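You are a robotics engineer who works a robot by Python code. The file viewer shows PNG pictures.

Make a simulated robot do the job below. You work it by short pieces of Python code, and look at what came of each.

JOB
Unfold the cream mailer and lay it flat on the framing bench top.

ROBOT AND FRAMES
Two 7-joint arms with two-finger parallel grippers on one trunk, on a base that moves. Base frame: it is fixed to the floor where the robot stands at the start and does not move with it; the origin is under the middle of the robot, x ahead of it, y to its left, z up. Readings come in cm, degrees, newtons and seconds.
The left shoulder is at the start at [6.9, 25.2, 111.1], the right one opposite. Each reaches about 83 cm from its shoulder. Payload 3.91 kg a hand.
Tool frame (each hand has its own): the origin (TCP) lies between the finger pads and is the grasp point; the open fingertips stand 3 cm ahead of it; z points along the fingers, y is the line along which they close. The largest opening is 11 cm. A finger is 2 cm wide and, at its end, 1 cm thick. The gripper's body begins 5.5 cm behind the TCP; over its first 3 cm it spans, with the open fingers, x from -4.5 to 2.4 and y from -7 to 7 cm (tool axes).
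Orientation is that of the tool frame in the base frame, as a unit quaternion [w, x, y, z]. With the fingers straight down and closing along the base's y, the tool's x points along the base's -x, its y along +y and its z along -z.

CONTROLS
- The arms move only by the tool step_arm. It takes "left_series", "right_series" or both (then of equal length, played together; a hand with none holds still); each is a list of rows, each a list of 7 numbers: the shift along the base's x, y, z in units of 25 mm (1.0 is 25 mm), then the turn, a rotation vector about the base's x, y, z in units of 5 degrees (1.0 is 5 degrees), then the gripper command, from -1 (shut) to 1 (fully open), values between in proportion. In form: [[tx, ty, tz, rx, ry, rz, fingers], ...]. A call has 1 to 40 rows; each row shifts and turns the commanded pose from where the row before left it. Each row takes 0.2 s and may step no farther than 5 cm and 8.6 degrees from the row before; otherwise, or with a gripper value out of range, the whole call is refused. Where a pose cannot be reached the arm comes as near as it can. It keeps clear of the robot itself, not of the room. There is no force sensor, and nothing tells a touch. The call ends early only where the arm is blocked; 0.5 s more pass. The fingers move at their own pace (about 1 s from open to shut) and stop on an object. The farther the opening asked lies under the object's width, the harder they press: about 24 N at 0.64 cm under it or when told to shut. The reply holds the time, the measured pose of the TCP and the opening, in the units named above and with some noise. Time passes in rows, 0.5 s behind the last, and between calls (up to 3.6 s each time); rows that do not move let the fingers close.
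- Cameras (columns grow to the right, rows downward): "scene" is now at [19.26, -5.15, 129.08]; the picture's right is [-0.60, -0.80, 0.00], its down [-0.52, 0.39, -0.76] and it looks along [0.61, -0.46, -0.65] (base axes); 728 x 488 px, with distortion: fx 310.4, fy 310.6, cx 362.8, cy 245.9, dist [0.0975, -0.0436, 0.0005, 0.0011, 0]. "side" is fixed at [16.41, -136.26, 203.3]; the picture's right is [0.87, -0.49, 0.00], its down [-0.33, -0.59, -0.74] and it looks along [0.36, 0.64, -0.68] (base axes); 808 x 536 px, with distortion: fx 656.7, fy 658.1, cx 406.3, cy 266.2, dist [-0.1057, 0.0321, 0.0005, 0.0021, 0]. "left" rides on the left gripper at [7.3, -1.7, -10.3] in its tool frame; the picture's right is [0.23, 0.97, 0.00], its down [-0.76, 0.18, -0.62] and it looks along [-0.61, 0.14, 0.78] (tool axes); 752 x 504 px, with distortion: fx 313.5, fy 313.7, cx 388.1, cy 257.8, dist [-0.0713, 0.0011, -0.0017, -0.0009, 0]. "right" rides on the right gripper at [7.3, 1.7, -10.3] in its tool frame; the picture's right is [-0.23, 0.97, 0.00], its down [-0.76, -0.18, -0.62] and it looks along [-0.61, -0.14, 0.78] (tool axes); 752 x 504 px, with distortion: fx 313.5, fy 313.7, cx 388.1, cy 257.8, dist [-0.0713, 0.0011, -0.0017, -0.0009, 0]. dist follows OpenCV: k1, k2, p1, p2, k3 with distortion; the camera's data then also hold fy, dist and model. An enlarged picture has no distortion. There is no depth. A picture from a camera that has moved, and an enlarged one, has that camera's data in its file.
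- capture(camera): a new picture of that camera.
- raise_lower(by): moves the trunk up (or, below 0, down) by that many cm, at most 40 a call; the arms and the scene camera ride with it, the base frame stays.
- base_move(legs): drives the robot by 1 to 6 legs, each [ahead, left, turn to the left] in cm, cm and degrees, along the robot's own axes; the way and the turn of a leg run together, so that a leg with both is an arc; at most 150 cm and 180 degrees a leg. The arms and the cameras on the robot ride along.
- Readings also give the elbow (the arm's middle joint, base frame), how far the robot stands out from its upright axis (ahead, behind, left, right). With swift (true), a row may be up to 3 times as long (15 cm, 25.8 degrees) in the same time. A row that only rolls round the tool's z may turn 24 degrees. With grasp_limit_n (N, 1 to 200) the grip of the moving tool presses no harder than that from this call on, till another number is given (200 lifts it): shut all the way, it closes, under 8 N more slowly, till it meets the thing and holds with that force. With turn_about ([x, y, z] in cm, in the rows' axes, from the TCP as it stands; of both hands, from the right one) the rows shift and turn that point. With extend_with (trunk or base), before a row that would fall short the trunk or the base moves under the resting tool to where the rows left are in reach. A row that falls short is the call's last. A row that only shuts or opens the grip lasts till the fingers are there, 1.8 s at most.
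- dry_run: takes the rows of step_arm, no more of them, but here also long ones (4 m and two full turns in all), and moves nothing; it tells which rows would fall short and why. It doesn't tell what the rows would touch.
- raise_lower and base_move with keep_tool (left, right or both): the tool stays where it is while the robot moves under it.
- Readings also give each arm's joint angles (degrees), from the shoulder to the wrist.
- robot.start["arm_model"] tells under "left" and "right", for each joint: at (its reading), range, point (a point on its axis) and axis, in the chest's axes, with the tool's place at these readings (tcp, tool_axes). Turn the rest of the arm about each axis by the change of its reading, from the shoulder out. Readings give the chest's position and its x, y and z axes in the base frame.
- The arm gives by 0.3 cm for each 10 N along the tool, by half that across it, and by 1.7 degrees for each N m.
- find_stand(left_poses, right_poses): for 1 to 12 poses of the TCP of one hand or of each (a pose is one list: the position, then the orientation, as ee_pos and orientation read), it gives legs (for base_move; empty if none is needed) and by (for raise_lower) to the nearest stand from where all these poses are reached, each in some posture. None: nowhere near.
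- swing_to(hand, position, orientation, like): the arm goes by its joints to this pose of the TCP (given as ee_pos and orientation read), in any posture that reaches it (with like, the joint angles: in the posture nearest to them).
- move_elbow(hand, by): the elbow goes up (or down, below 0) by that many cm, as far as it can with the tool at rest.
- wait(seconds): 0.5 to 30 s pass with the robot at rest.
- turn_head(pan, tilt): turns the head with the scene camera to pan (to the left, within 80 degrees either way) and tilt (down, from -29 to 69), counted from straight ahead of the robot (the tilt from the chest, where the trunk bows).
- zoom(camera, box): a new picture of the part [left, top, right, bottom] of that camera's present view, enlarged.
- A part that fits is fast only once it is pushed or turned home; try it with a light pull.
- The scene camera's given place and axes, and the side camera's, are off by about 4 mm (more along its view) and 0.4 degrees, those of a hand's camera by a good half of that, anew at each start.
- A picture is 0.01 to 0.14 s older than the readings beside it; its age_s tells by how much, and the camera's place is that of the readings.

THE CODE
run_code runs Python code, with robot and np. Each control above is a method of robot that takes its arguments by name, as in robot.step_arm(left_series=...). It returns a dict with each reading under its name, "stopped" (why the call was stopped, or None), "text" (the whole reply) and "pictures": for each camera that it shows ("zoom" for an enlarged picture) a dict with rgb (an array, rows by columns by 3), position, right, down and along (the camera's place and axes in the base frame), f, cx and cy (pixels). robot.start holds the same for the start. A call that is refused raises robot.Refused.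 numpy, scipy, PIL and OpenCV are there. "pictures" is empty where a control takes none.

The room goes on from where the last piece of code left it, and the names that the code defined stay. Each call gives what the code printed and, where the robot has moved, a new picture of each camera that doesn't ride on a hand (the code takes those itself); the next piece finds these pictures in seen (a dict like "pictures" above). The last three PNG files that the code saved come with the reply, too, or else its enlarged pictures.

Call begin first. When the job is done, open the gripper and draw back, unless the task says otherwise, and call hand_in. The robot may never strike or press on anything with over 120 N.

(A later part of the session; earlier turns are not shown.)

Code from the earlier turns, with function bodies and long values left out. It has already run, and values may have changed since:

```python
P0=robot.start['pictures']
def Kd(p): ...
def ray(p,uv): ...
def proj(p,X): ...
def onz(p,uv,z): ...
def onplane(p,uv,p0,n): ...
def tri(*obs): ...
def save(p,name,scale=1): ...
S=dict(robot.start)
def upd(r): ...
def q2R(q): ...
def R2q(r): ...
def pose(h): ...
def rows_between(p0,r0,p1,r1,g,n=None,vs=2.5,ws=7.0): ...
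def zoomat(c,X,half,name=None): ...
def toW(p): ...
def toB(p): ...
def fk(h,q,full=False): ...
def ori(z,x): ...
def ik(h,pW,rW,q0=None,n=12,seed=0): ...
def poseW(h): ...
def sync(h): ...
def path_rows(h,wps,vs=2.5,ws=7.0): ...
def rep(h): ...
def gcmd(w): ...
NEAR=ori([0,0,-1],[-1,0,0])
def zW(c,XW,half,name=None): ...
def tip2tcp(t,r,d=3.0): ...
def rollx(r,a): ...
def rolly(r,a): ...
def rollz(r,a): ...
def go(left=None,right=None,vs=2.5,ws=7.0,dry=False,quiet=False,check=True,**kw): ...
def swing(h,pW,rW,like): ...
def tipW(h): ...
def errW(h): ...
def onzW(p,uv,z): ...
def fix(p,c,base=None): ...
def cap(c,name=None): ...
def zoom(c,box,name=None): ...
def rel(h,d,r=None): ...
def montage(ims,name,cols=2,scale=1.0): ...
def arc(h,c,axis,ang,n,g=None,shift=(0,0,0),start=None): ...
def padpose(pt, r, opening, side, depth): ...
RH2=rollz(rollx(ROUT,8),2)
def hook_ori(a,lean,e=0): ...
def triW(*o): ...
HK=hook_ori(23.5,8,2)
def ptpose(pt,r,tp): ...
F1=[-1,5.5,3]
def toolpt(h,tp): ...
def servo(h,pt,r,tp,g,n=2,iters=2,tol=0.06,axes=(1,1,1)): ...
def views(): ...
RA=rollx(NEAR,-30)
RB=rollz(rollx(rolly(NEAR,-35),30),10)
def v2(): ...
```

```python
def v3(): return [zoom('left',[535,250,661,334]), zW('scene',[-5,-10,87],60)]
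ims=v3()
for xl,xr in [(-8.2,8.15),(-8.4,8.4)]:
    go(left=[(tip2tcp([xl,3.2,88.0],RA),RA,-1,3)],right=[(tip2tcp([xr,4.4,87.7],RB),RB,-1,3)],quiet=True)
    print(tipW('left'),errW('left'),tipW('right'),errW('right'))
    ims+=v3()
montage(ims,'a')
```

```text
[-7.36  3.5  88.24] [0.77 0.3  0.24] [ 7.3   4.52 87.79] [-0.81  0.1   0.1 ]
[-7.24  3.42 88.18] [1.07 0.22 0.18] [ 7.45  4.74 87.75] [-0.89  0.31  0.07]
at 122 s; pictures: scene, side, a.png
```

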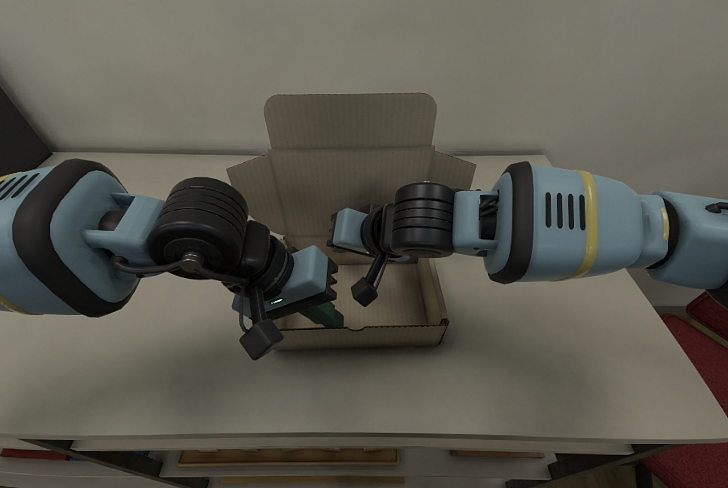

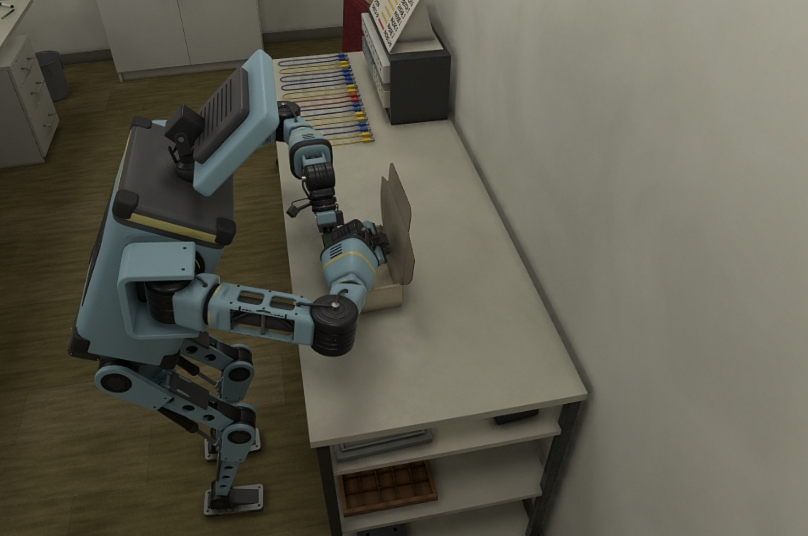

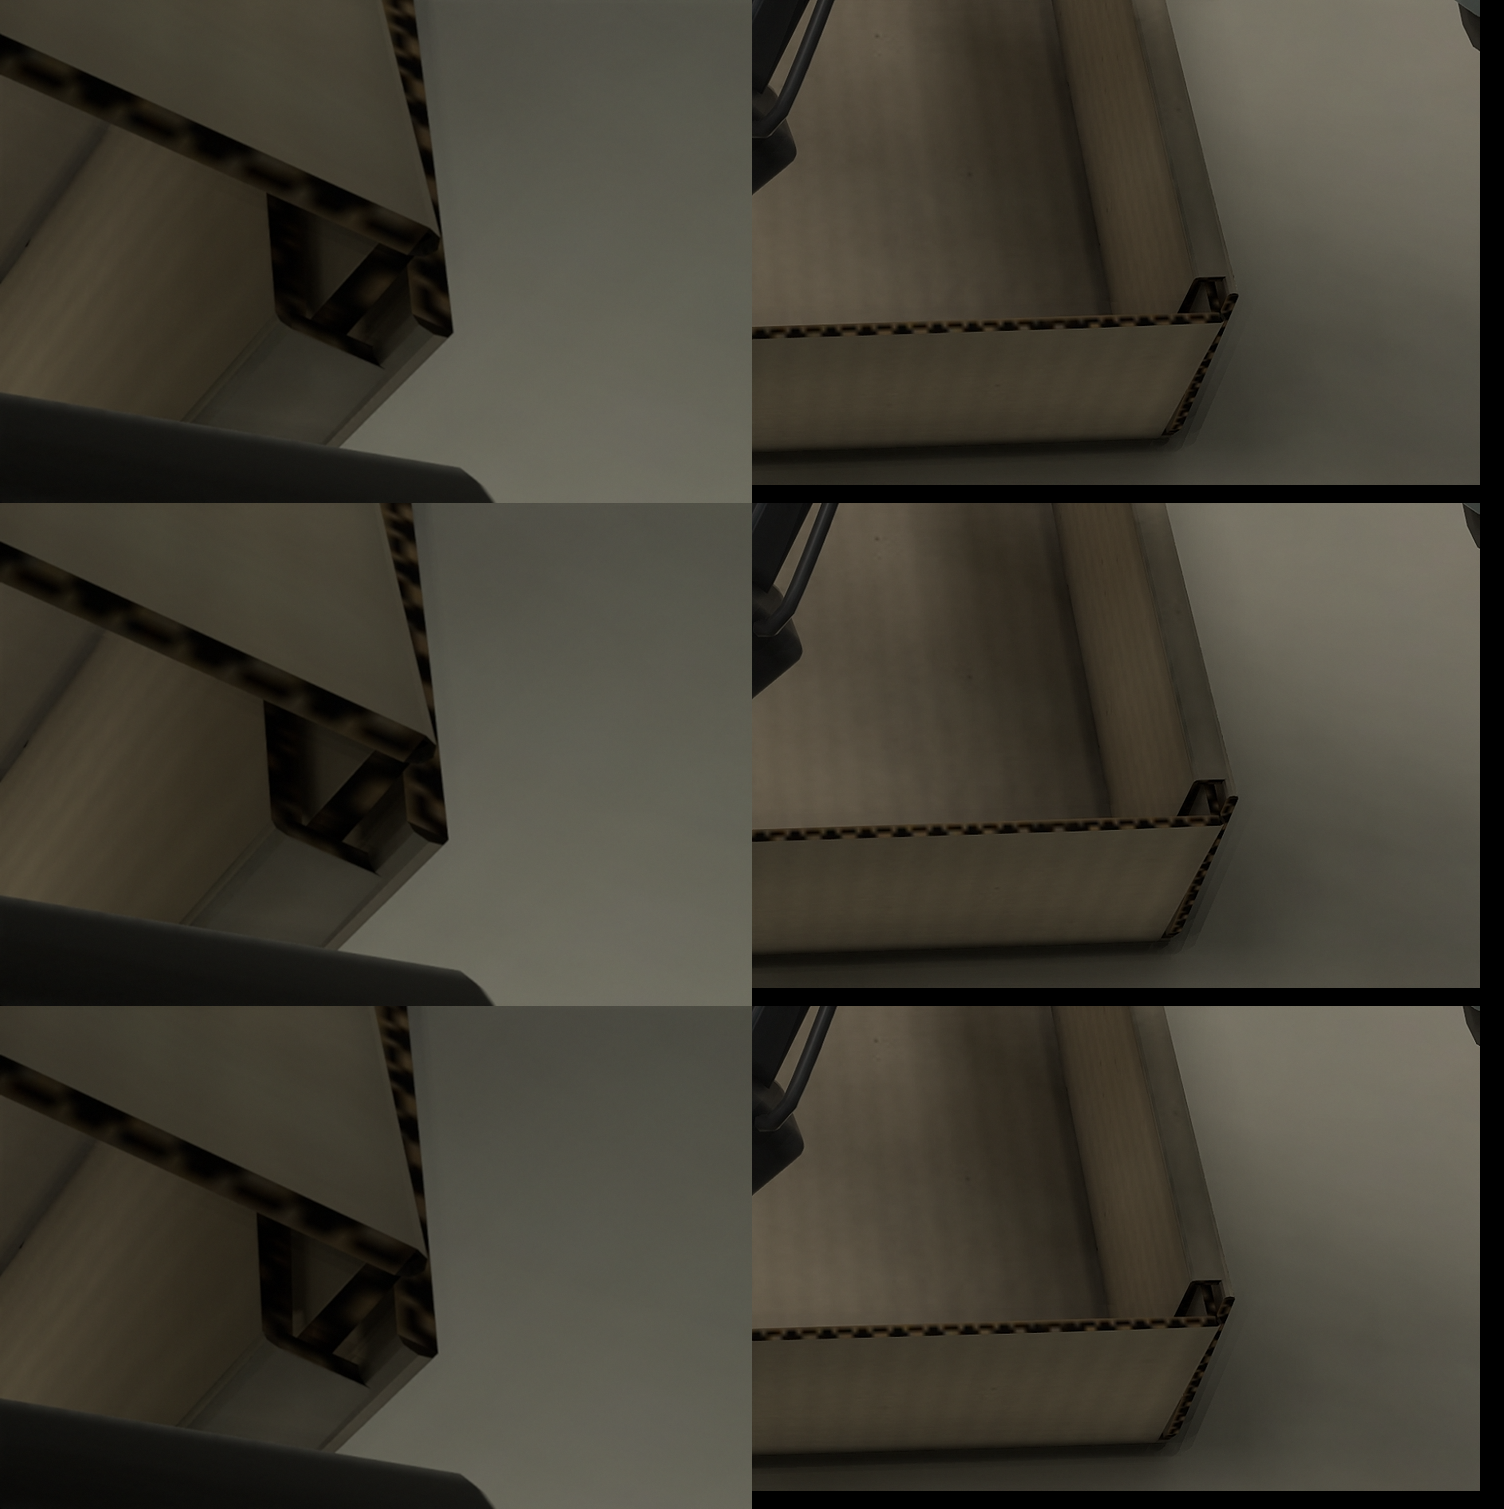

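```python
go(left=[(tip2tcp([-6.5,3.2,88.0],RA),RA,-1,5)],right=[(tip2tcp([5.5,4.4,87.7],RB),RB,-1,5)],quiet=True)
go(left=[(tip2tcp([-6.5,7,94],RA),RA,-1),([-3,21,99],NEAR,1)],quiet=True)
go(right=[(tip2tcp([2,1,93],RB),RB,-1),([-3,-19,99],NEAR,1)])
pl=cap('left','l');pr=cap('right','r')
zs=zW('scene',[0,1,86],115,'a')
```

```text
right W [ -3.12 -19.26  99.16] z [-0.  0. -1.] x [-1. -0.  0.] open 11.0 err [-0.12 -0.26  0.16] 0.2deg q [128.  45. -90. 114.  99. -93.  70.]
at 128 s; pictures: scene, side, l.png, r.png, a.png
```

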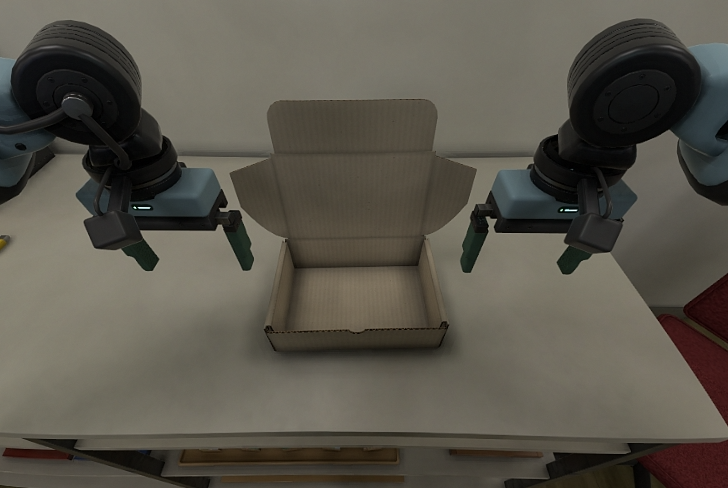

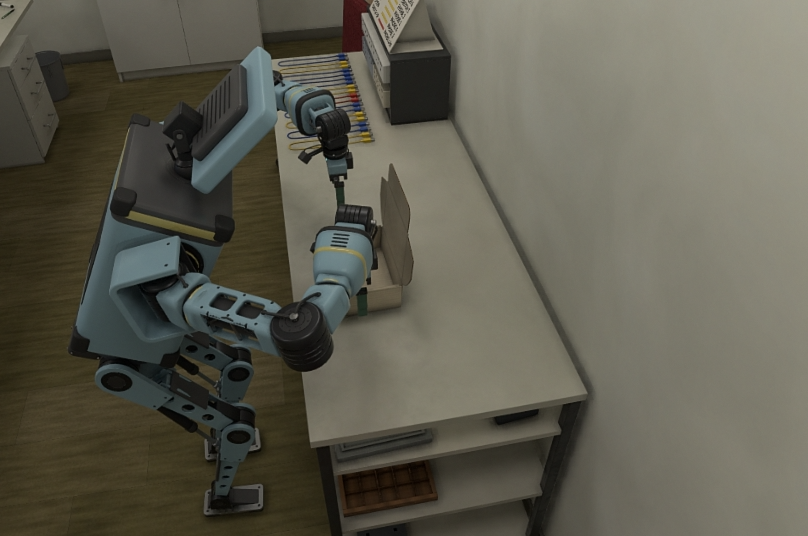

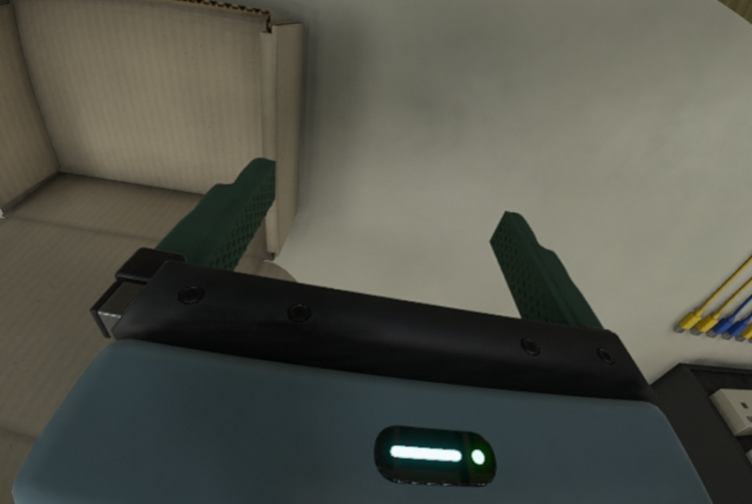

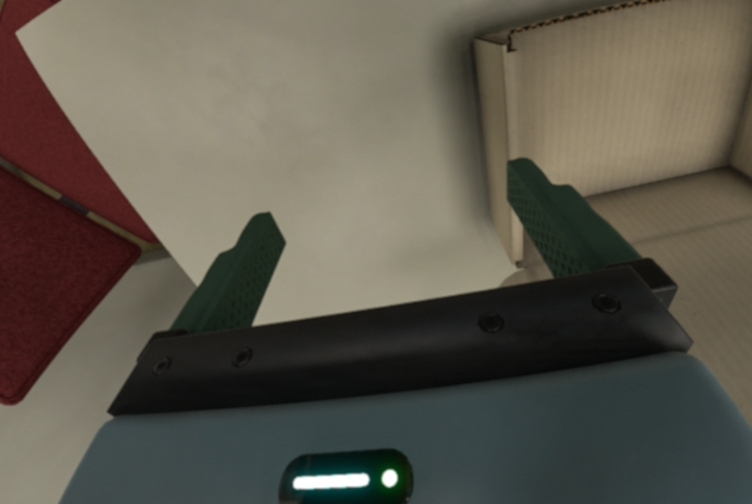

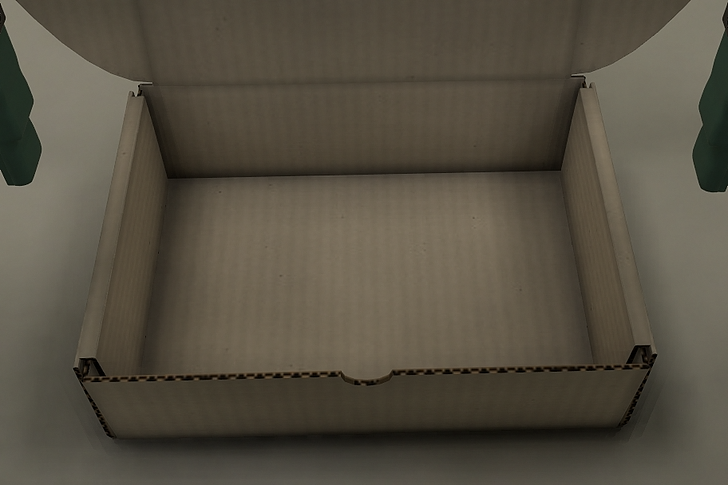

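```python
for uv in [(96,358),(143,96),(635,346),(579,88)]: print(onzW(zs,uv,89.45))
for uv in [(166,179),(561,170)]: print(onzW(zs,uv,82.3))
RR=rollz(rollx(NEAR,-6),2.6); LP=rollz(rollx(NEAR,-8),2.6)
go(right=[(padpose([-0.2,-8.5,93],RR,11,1,0),RR,1),(padpose([-0.2,-9.0,82.9],RR,11,1,0),RR,1)],left=[(padpose([-0.9,12,94],LP,11,-1,1.2),LP,1),(padpose([-0.9,12,89.5],LP,11,-1,1.2),LP,1)],vs=1.5)
print(toolpt('right',[0,5.5,3]),toolpt('left',[0,-5.5,3]))
pl=cap('left','l');pr=cap('right','r')
```

```text
[-8.19 12.49 89.45]
[ 7.24 13.07 89.45]
[ -7.49 -10.92  89.45]
[  7.96 -10.42  89.45]
[ 7.18 13.01 82.3 ]
[  7.99 -10.39  82.3 ]
left W [-1.09 17.9  90.78] z [ 0.01 -0.14 -0.99] x [-1.   -0.05 -0.  ] open 10.97 err [0.06 0.21 0.26] 0.1deg q [ 117.   46.  -92.  111.  -89.   80. -113.]
right W [  0.06 -14.35  86.49] z [ 0.01 -0.1  -0.99] x [-1.   -0.04 -0.  ] open 11.0 err [ 0.03 -0.2   0.03] 0.3deg q [ 117.   31. -100.  103.   84.  -86.   71.]
[-0.15 -9.19 82.94] [-0.82 12.04 88.57]
at 131 s; pictures: scene, side, l.png, r.png
```

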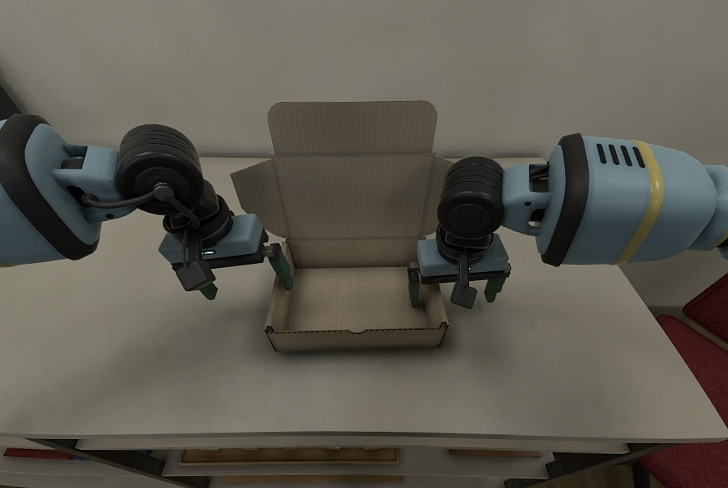

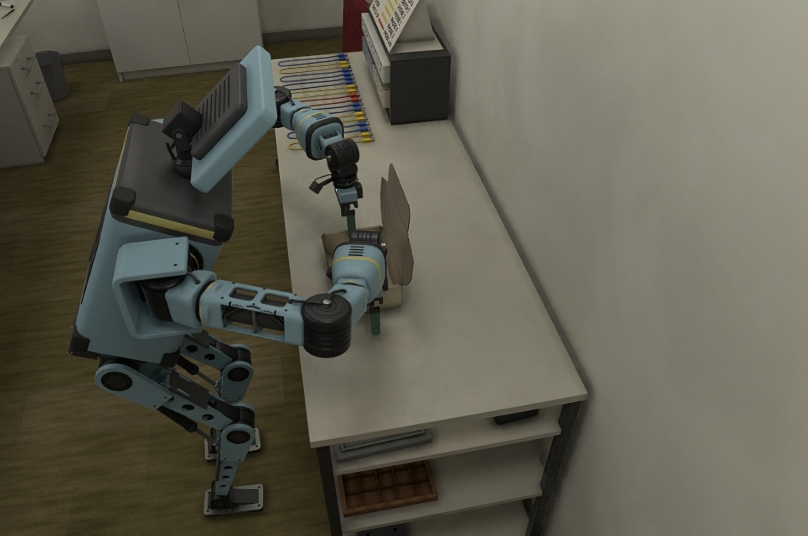

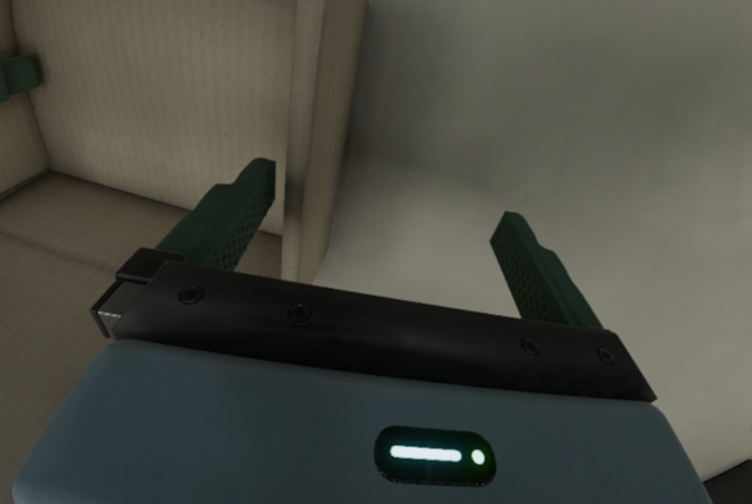

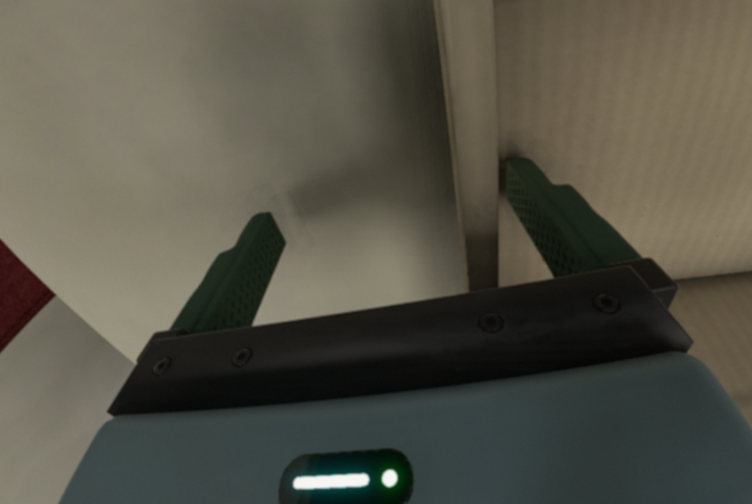

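```python
def pull(yl,zl,yr,zr=82.6,n=3):
    go(right=[(padpose([-0.2,yr,zr],RR,11,1,0),RR,1,n)],left=[(padpose([-0.9,yl,zl],LP,11,-1,1.2),LP,1,n)],quiet=True)
    print('L',toolpt('left',[0,-5.5,1.8]),errW('left'),S['left_opening'],'R',toolpt('right',[0,5.5,3]),errW('right'),S['right_opening'])
    return [zW('scene',[-4,12.5,87],60),zoom('left',[180,0,440,174])]
ims=pull(12.8,89.4,-10.6)+pull(13.2,89.5,-11.0)+pull(13.55,89.7,-11.35)
montage(ims,'a')
```

```text
L [-0.8  12.71 89.49] [ 0.1  -0.09  0.07] 10.98 R [ -0.02 -10.44  82.77] [0.15 0.11 0.1 ] 11.01
L [-0.75 12.89 89.46] [ 0.17 -0.31 -0.06] 10.98 R [ -0.19 -10.48  83.07] [-0.03  0.43  0.34] 11.01
L [-0.85 13.01 89.57] [ 0.09 -0.54 -0.16] 11.03 R [ -0.14 -10.3   83.36] [0.05 0.91 0.54] 11.0
at 134 s; pictures: scene, side, a.png
```

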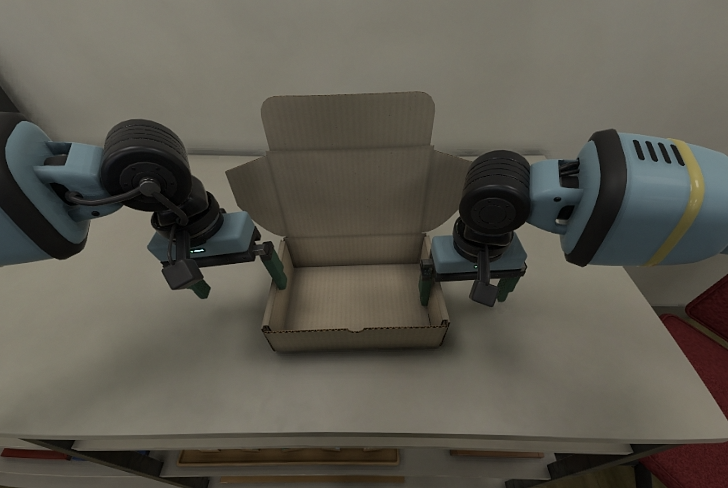

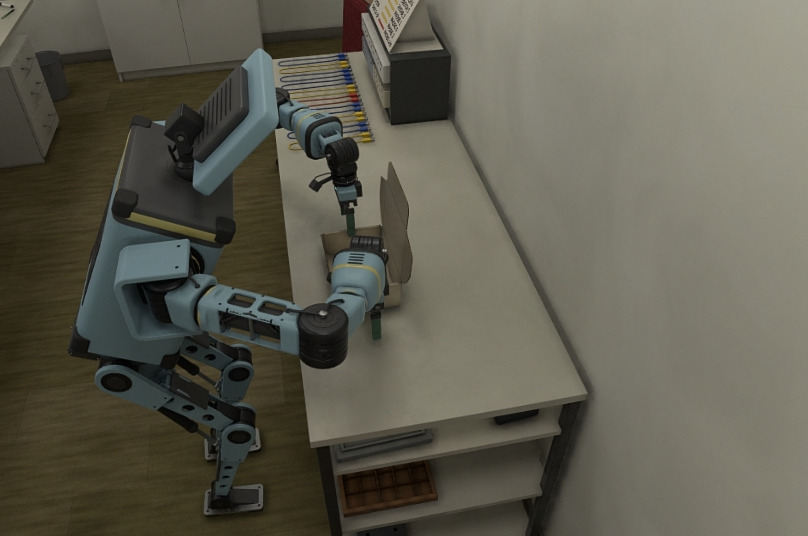

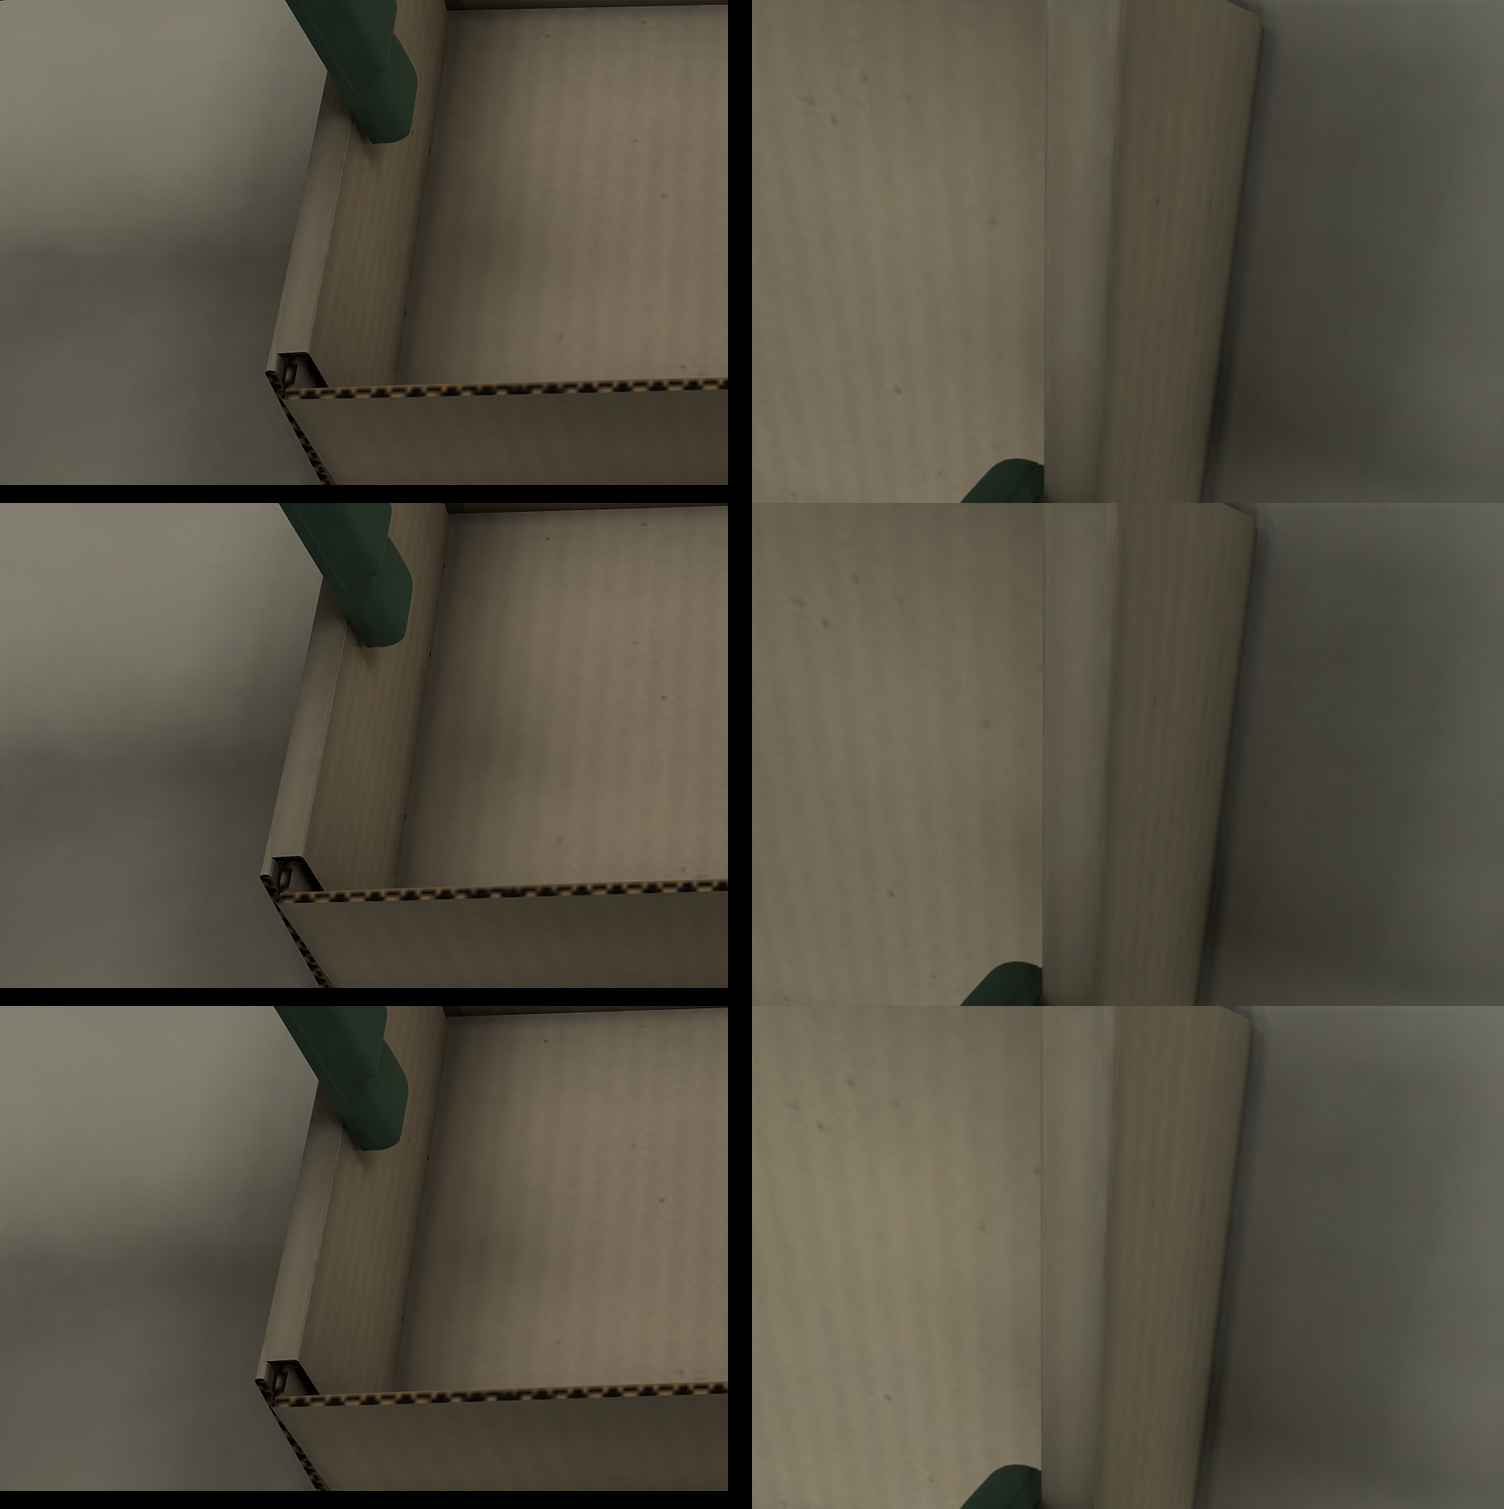

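```python
pull(12.6,89.5,-10.3,82.8,n=5);pull(11.8,89.6,-9.3,83.0,n=3)
go(right=[(padpose([-0.2,-9.0,93],RR,11,1,0),RR,1),([-4,-24,101],NEAR,1)],left=[(padpose([-0.9,11.8,95],LP,11,-1,1.2),LP,1),([-4,26,101],NEAR,1)],quiet=True)
zoom('side',[310,390,580,536],'a')
zoom('side',[250,0,480,160],'b')
save(P0['scene']['rgb'][280:488,60:500],'c',2.5)
```

```text
L [-0.75 12.86 89.61] [0.14 0.26 0.12] 11.02 R [ -0.24 -10.22  82.81] [-0.07  0.07 -0.01] 10.99
L [-0.71 11.93 89.67] [0.17 0.13 0.07] 10.96 R [-0.18 -9.3  83.16] [ 0.   -0.01  0.15] 11.0
at 139 s; pictures: scene, side, a.png, b.png, c.png
```

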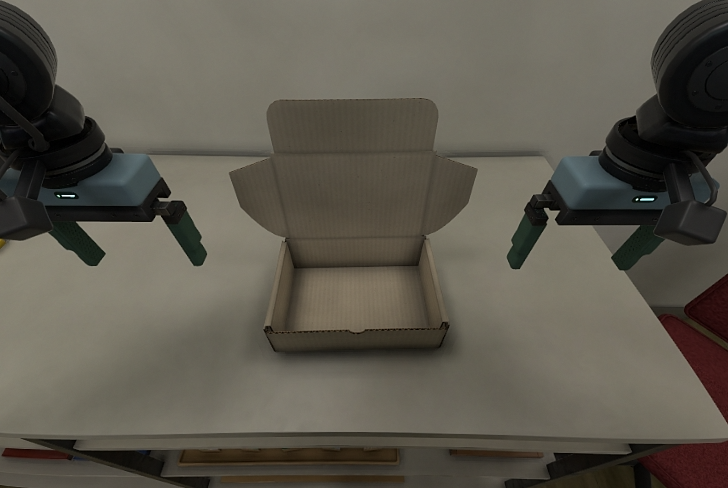

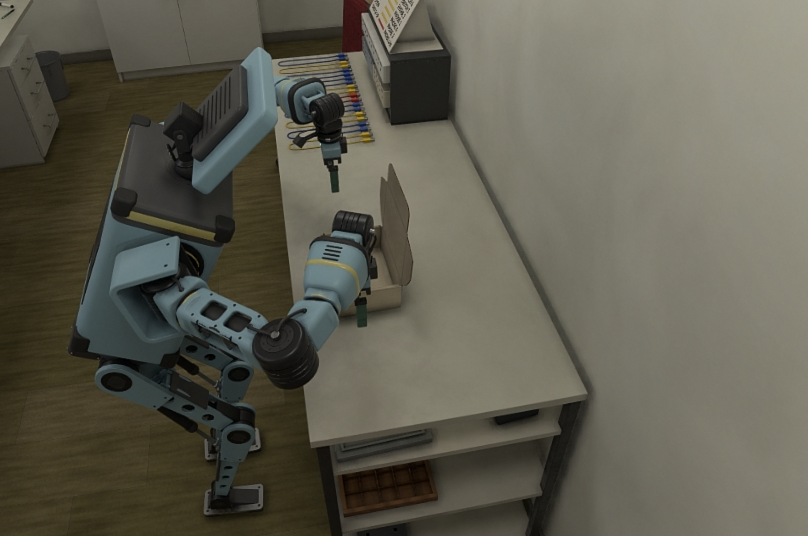

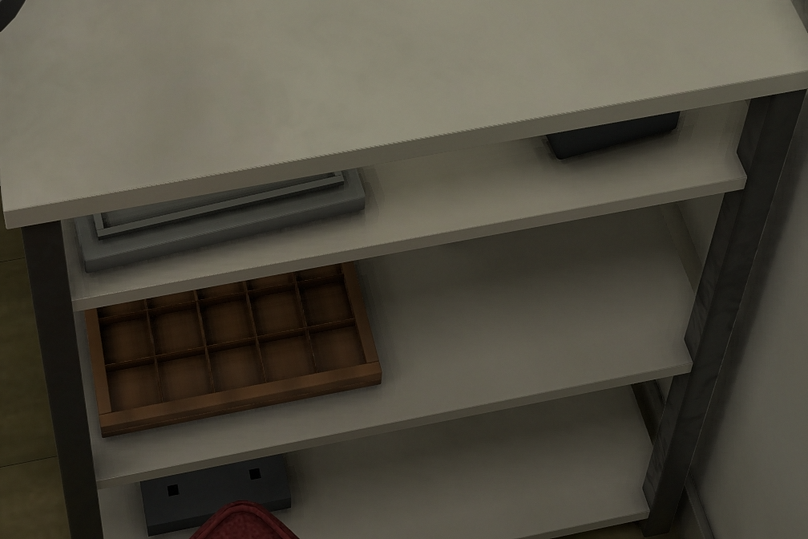

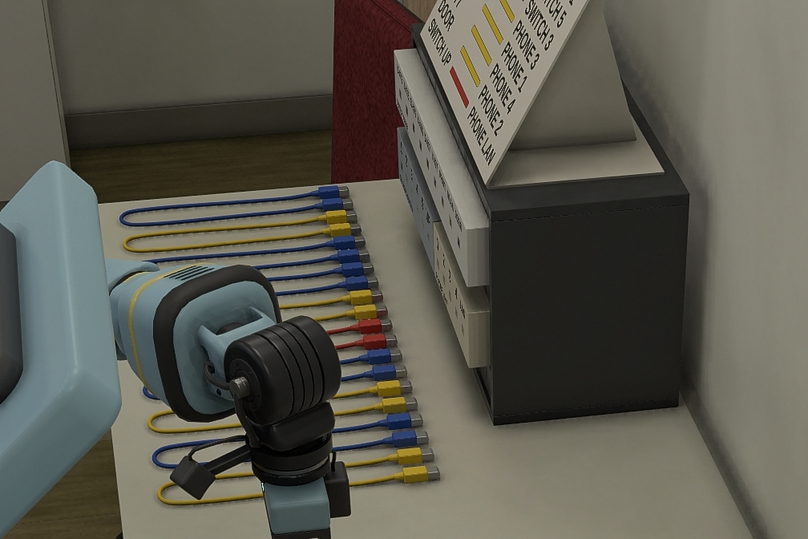

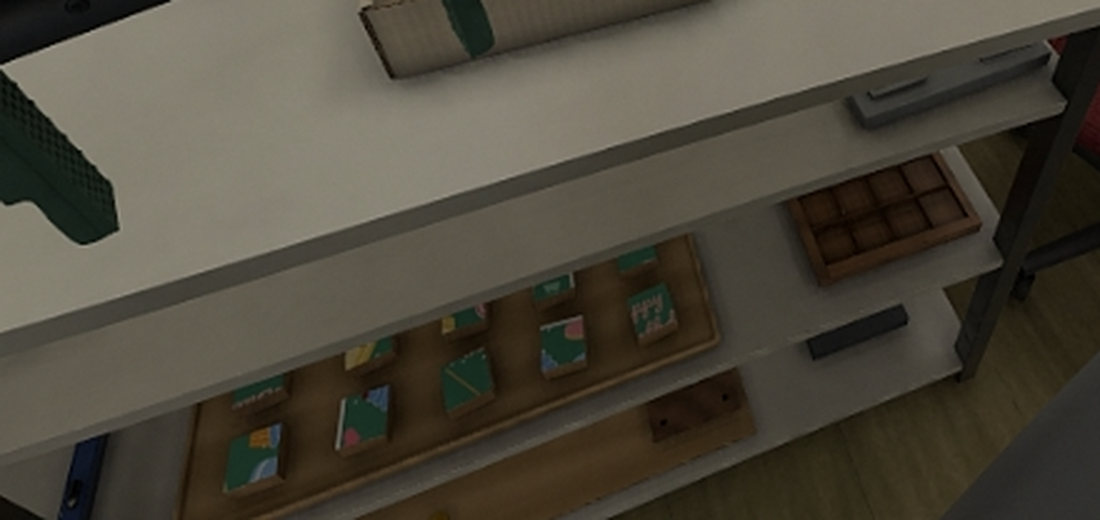

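```python
zs=zW('scene',[0,1,86],115,'b')
RR=rollz(rollx(NEAR,25),2.3); LP=rollz(rollx(NEAR,-25),2.3)
go(right=[(padpose([0.1,-9.3,94],RR,11,1,0.9),RR,1),(padpose([0.1,-9.3,89.4],RR,11,1,0.9),RR,1)],left=[(padpose([-0.9,11.7,94],LP,11,-1,0.9),LP,1),(padpose([-0.9,11.7,89.4],LP,11,-1,0.9),LP,1)],vs=1.5)
def pull2(yl,yr,zl=89.35,zr=89.35,n=3):
    go(right=[(padpose([0.1,yr,zr],RR,11,1,0.9),RR,1,n)],left=[(padpose([-0.9,yl,zl],LP,11,-1,0.9),LP,1,n)],quiet=True)
    print('L',toolpt('left',[0,-5.5,2.1]),errW('left'),S['left_opening'],'R',toolpt('right',[0,5.5,2.1]),errW('right'),S['right_opening'])
    return [zW('scene',[-4,12.5,87],60),zW('scene',[-4,-10,87],60)]
ims=pull2(12.8,-10.4)+pull2(13.3,-10.9)
montage(ims,'a')
```

```text
left W [-0.78 17.55 88.99] z [ 0.02 -0.42 -0.91] x [-1.   -0.05  0.  ] open 10.96 err [ 0.35 -0.02  0.01] 0.4deg q [ 108.   54.  -86.  111.  -84.   67. -123.]
right W [  0.42 -15.22  89.12] z [-0.02  0.42 -0.91] x [-1.   -0.04 -0.  ] open 11.0 err [ 0.08 -0.05  0.14] 0.1deg q [109.  48. -86. 107.  97. -68.  54.]
L [-0.69 12.78 89.37] [ 0.19 -0.02  0.01] 10.97 R [  0.09 -10.43  89.47] [-0.02 -0.03  0.11] 11.01
L [-0.76 12.92 89.34] [ 0.15 -0.39 -0.06] 11.0 R [  0.12 -10.35  89.45] [0.03 0.55 0.07] 11.0
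at 144 s; pictures: scene, side, b.png, a.png
```

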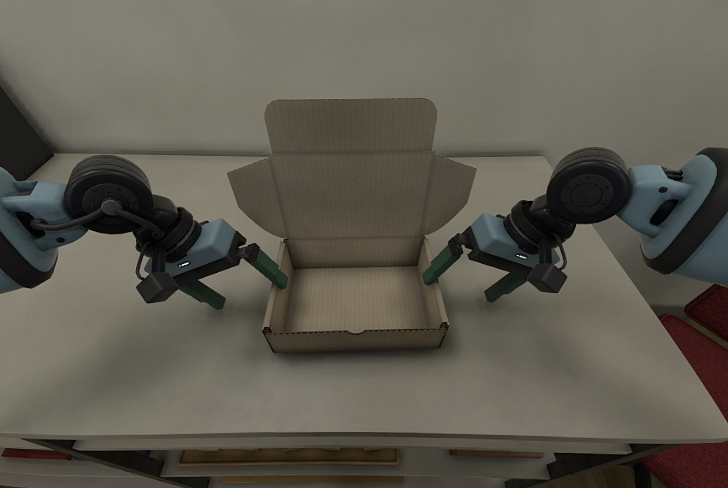

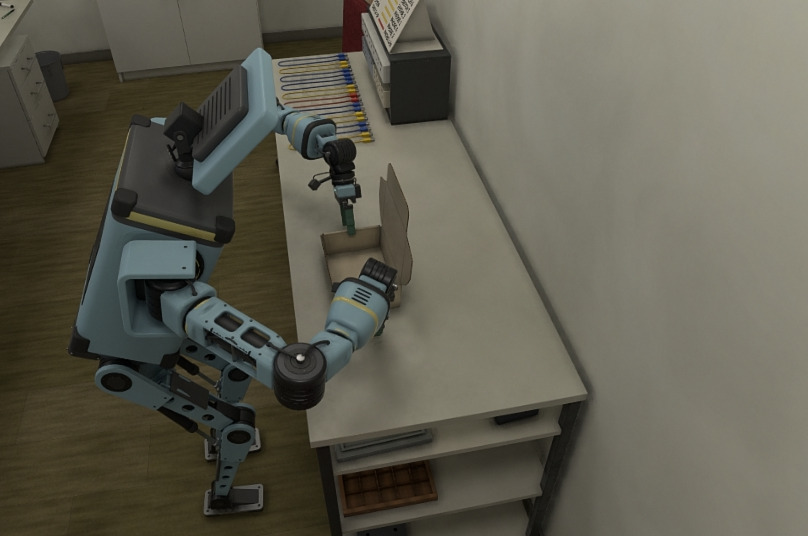

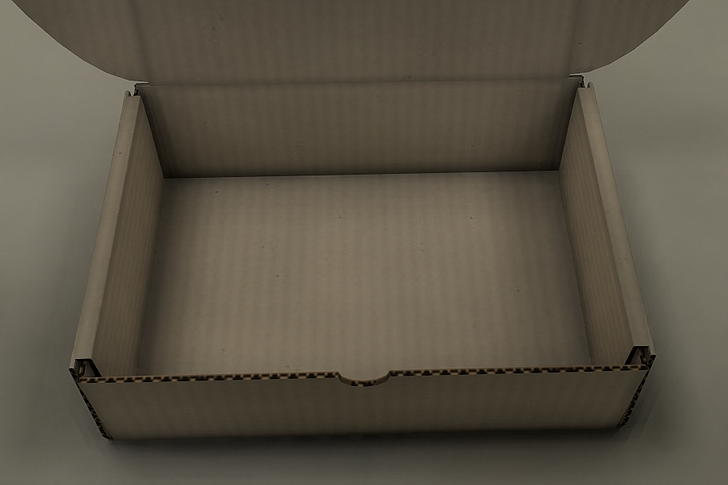

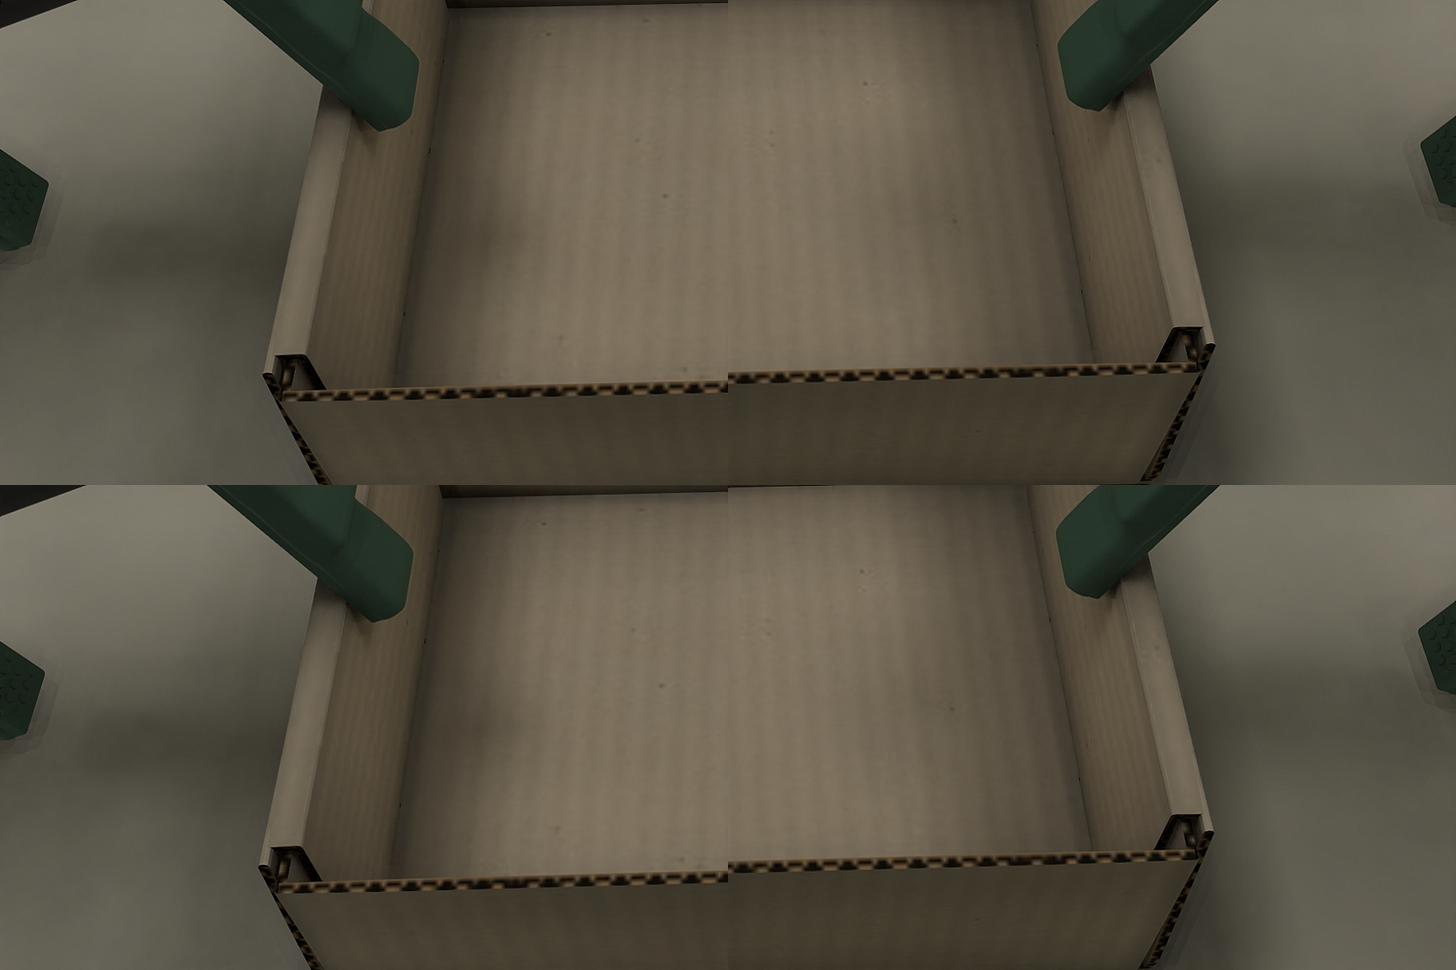

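```python
ims=pull2(13.6,-11.2)+pull2(13.85,-11.45)
montage(ims,'a')
```

```text
L [-0.77 12.97 89.33] [ 0.16 -0.63 -0.07] 11.0 R [ -0.09 -10.31  89.42] [-0.17  0.9   0.02] 11.0
L [-0.82 12.99 89.37] [ 0.12 -0.86 -0.03] 11.0 R [ -0.14 -10.28  89.44] [-0.21  1.17  0.03] 11.0
at 145 s; pictures: scene, side, a.png
```

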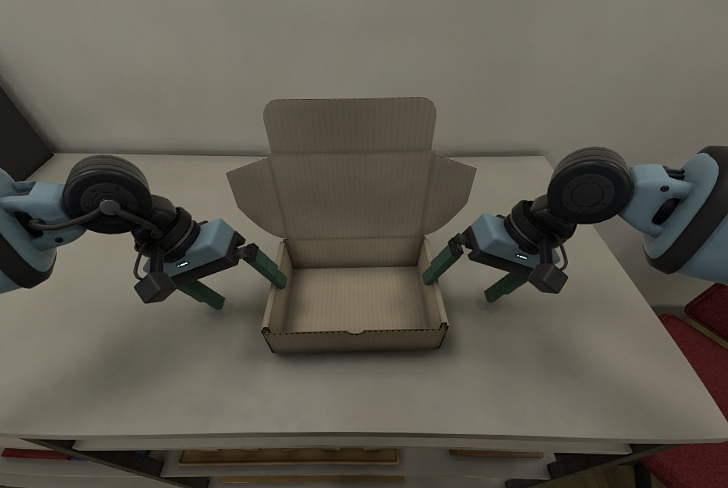

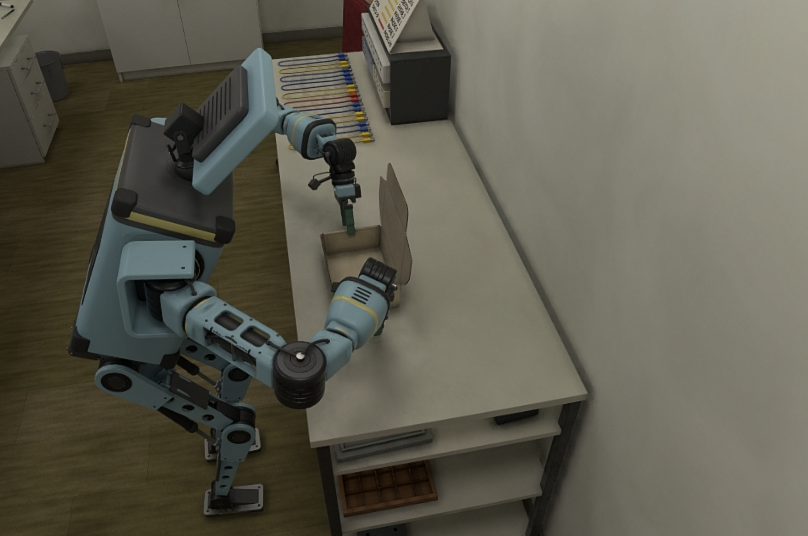

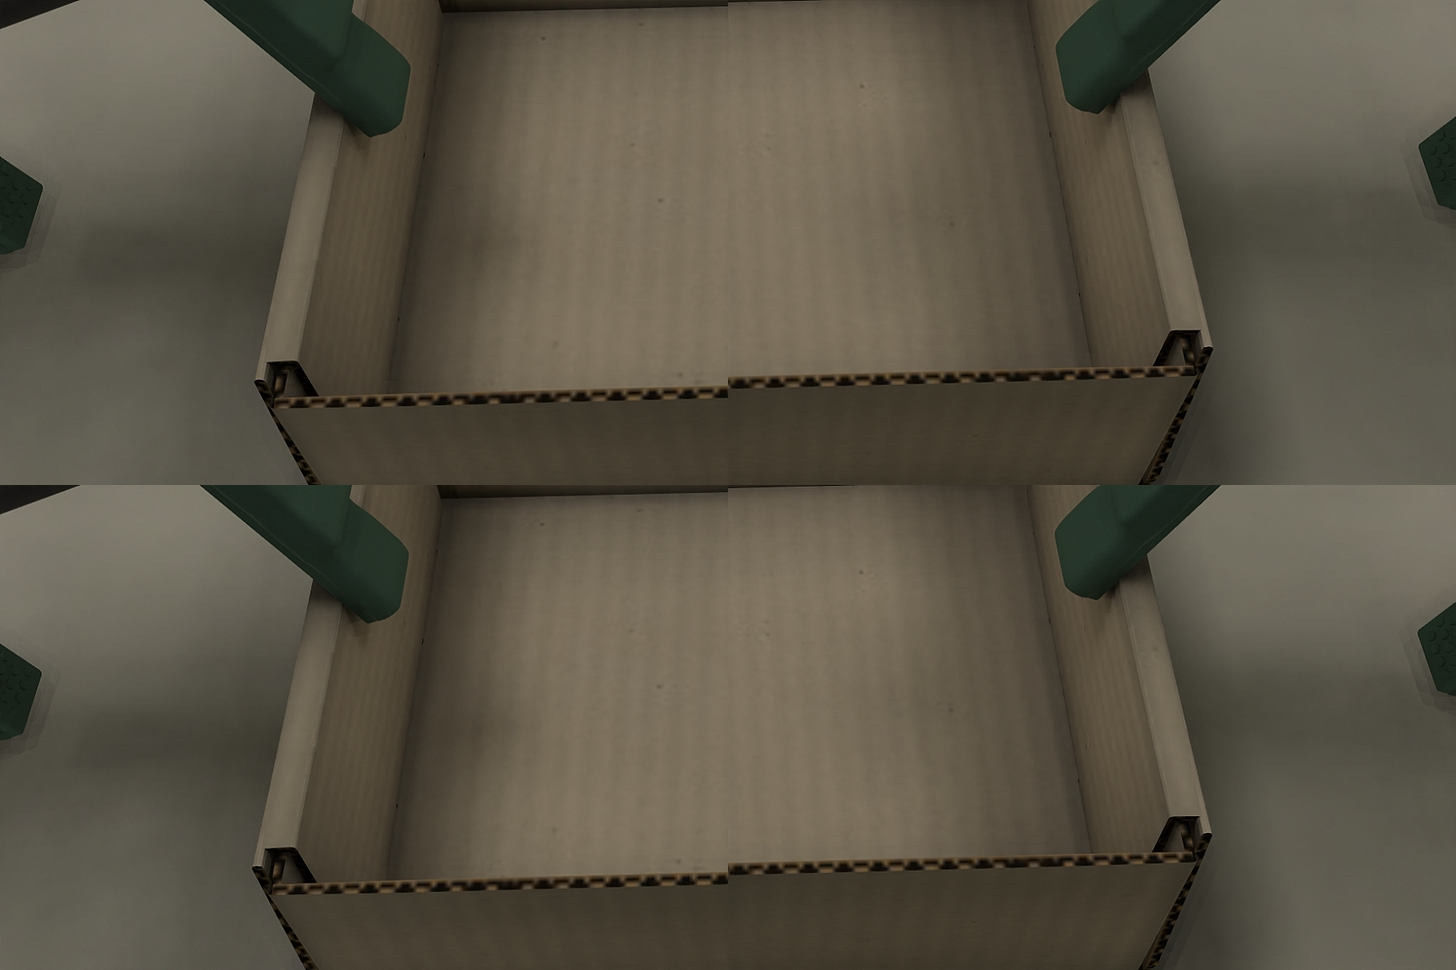

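```python
pull2(12.6,-10.2,n=6); pull2(11.8,-9.4,n=2)
go(right=[(padpose([0.1,-9.4,95],RR,11,1,0.9),RR,1),([-4,-24,101],NEAR,1)],left=[(padpose([-0.9,11.8,95],LP,11,-1,0.9),LP,1),([-1,13.4,97],rollz(NEAR,2.5),gcmd(4),6)],quiet=True)
LV=rollz(NEAR,2.5)
go(left=[(tip2tcp([-1,13.35,87.8],LV),LV,gcmd(4))],vs=1.5)
go(left=[(None,None,-1,6)],grasp_limit_n=12)
for k in range(6):
    go(left=[rel('left',[0,0,-0.35])+(-1,2)],quiet=True); print(tipW('left'),errW('left'),S['left_opening'])
z=zW('scene',[-4,12.5,87],60,'a')
```

```text
L [-0.76 12.79 89.58] [0.14 0.19 0.22] 10.98 R [  0.03 -10.2   89.52] [-0.09 -0.    0.17] 10.97
L [-0.66 12.02 89.37] [0.22 0.22 0.01] 10.98 R [ 0.13 -9.43 89.48] [ 0.04 -0.03  0.12] 10.97
left W [-0.68 13.62 90.72] z [ 0.   -0.01 -1.  ] x [-1.   -0.05 -0.  ] open 4.0 err [ 0.32  0.27 -0.08] 0.4deg q [ 119.   36.  -93.  108.  -91.   87. -106.]
left W [-0.75 13.58 90.75] z [ 0.   -0.01 -1.  ] x [-1.   -0.05 -0.  ] open 0.92 err [ 0.25  0.23 -0.05] 0.4deg q [ 119.   36.  -93.  108.  -91.   87. -106.]
[-0.74 13.56 87.75] [0.25 0.23 0.3 ] 0.92
[-0.74 13.55 87.75] [0.26 0.22 0.65] 0.92
[-0.75 13.52 87.53] [0.23 0.18 0.78] 0.93
[-0.78 13.49 87.28] [0.2  0.15 0.88] 0.94
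[-0.75 13.5  86.91] [0.23 0.16 0.86] 0.95
[-0.63 13.59 86.55] [0.35 0.26 0.85] 0.96
at 158 s; pictures: scene, side, a.png
```

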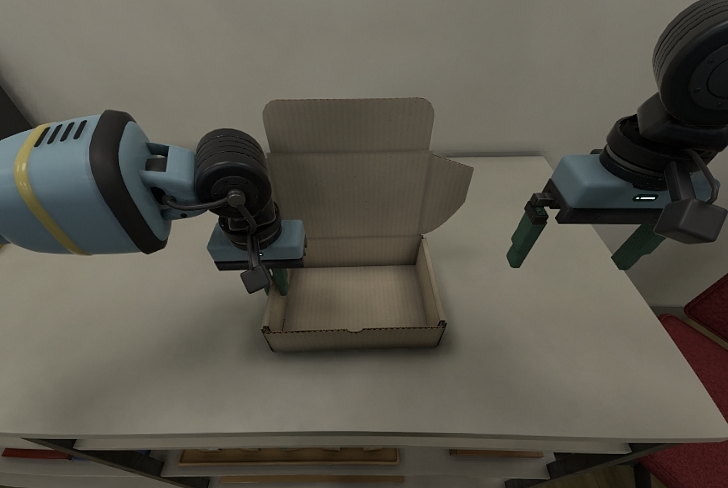

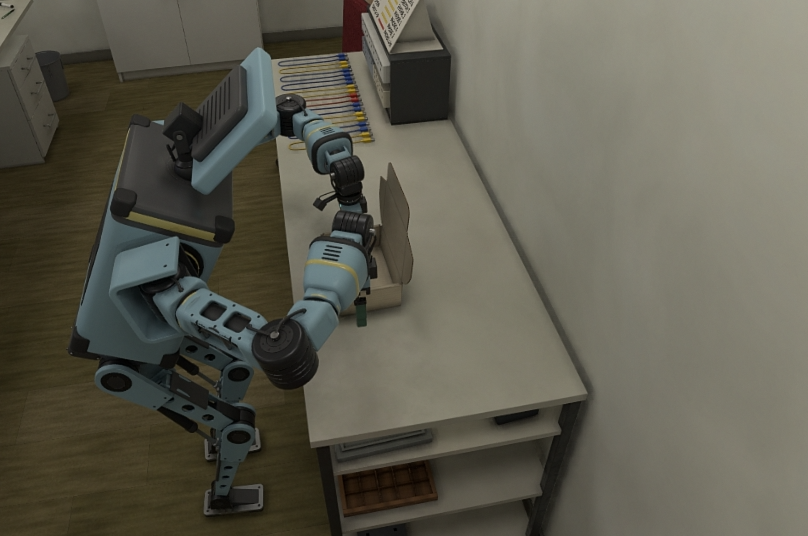

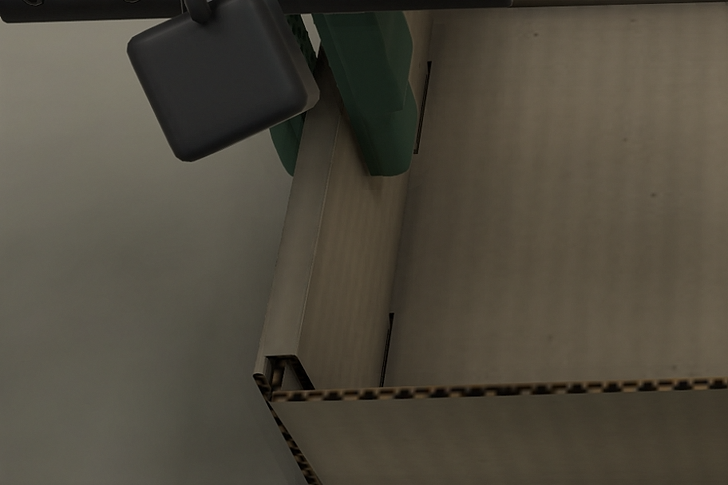

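```python
go(left=[rel('left',[0,0,0.8])+(-1,2),(None,None,gcmd(4),4)],grasp_limit_n=200)
z=zW('scene',[-4,12.5,87],60,'a')
```

```text
left W [-0.67 13.58 89.31] z [-0. -0. -1.] x [-1.   -0.05  0.  ] open 4.03 err [ 0.33  0.23 -0.19] 0.4deg q [ 117.   36.  -94.  107.  -92.   85. -106.]
at 160 s; pictures: scene, side, a.png
```

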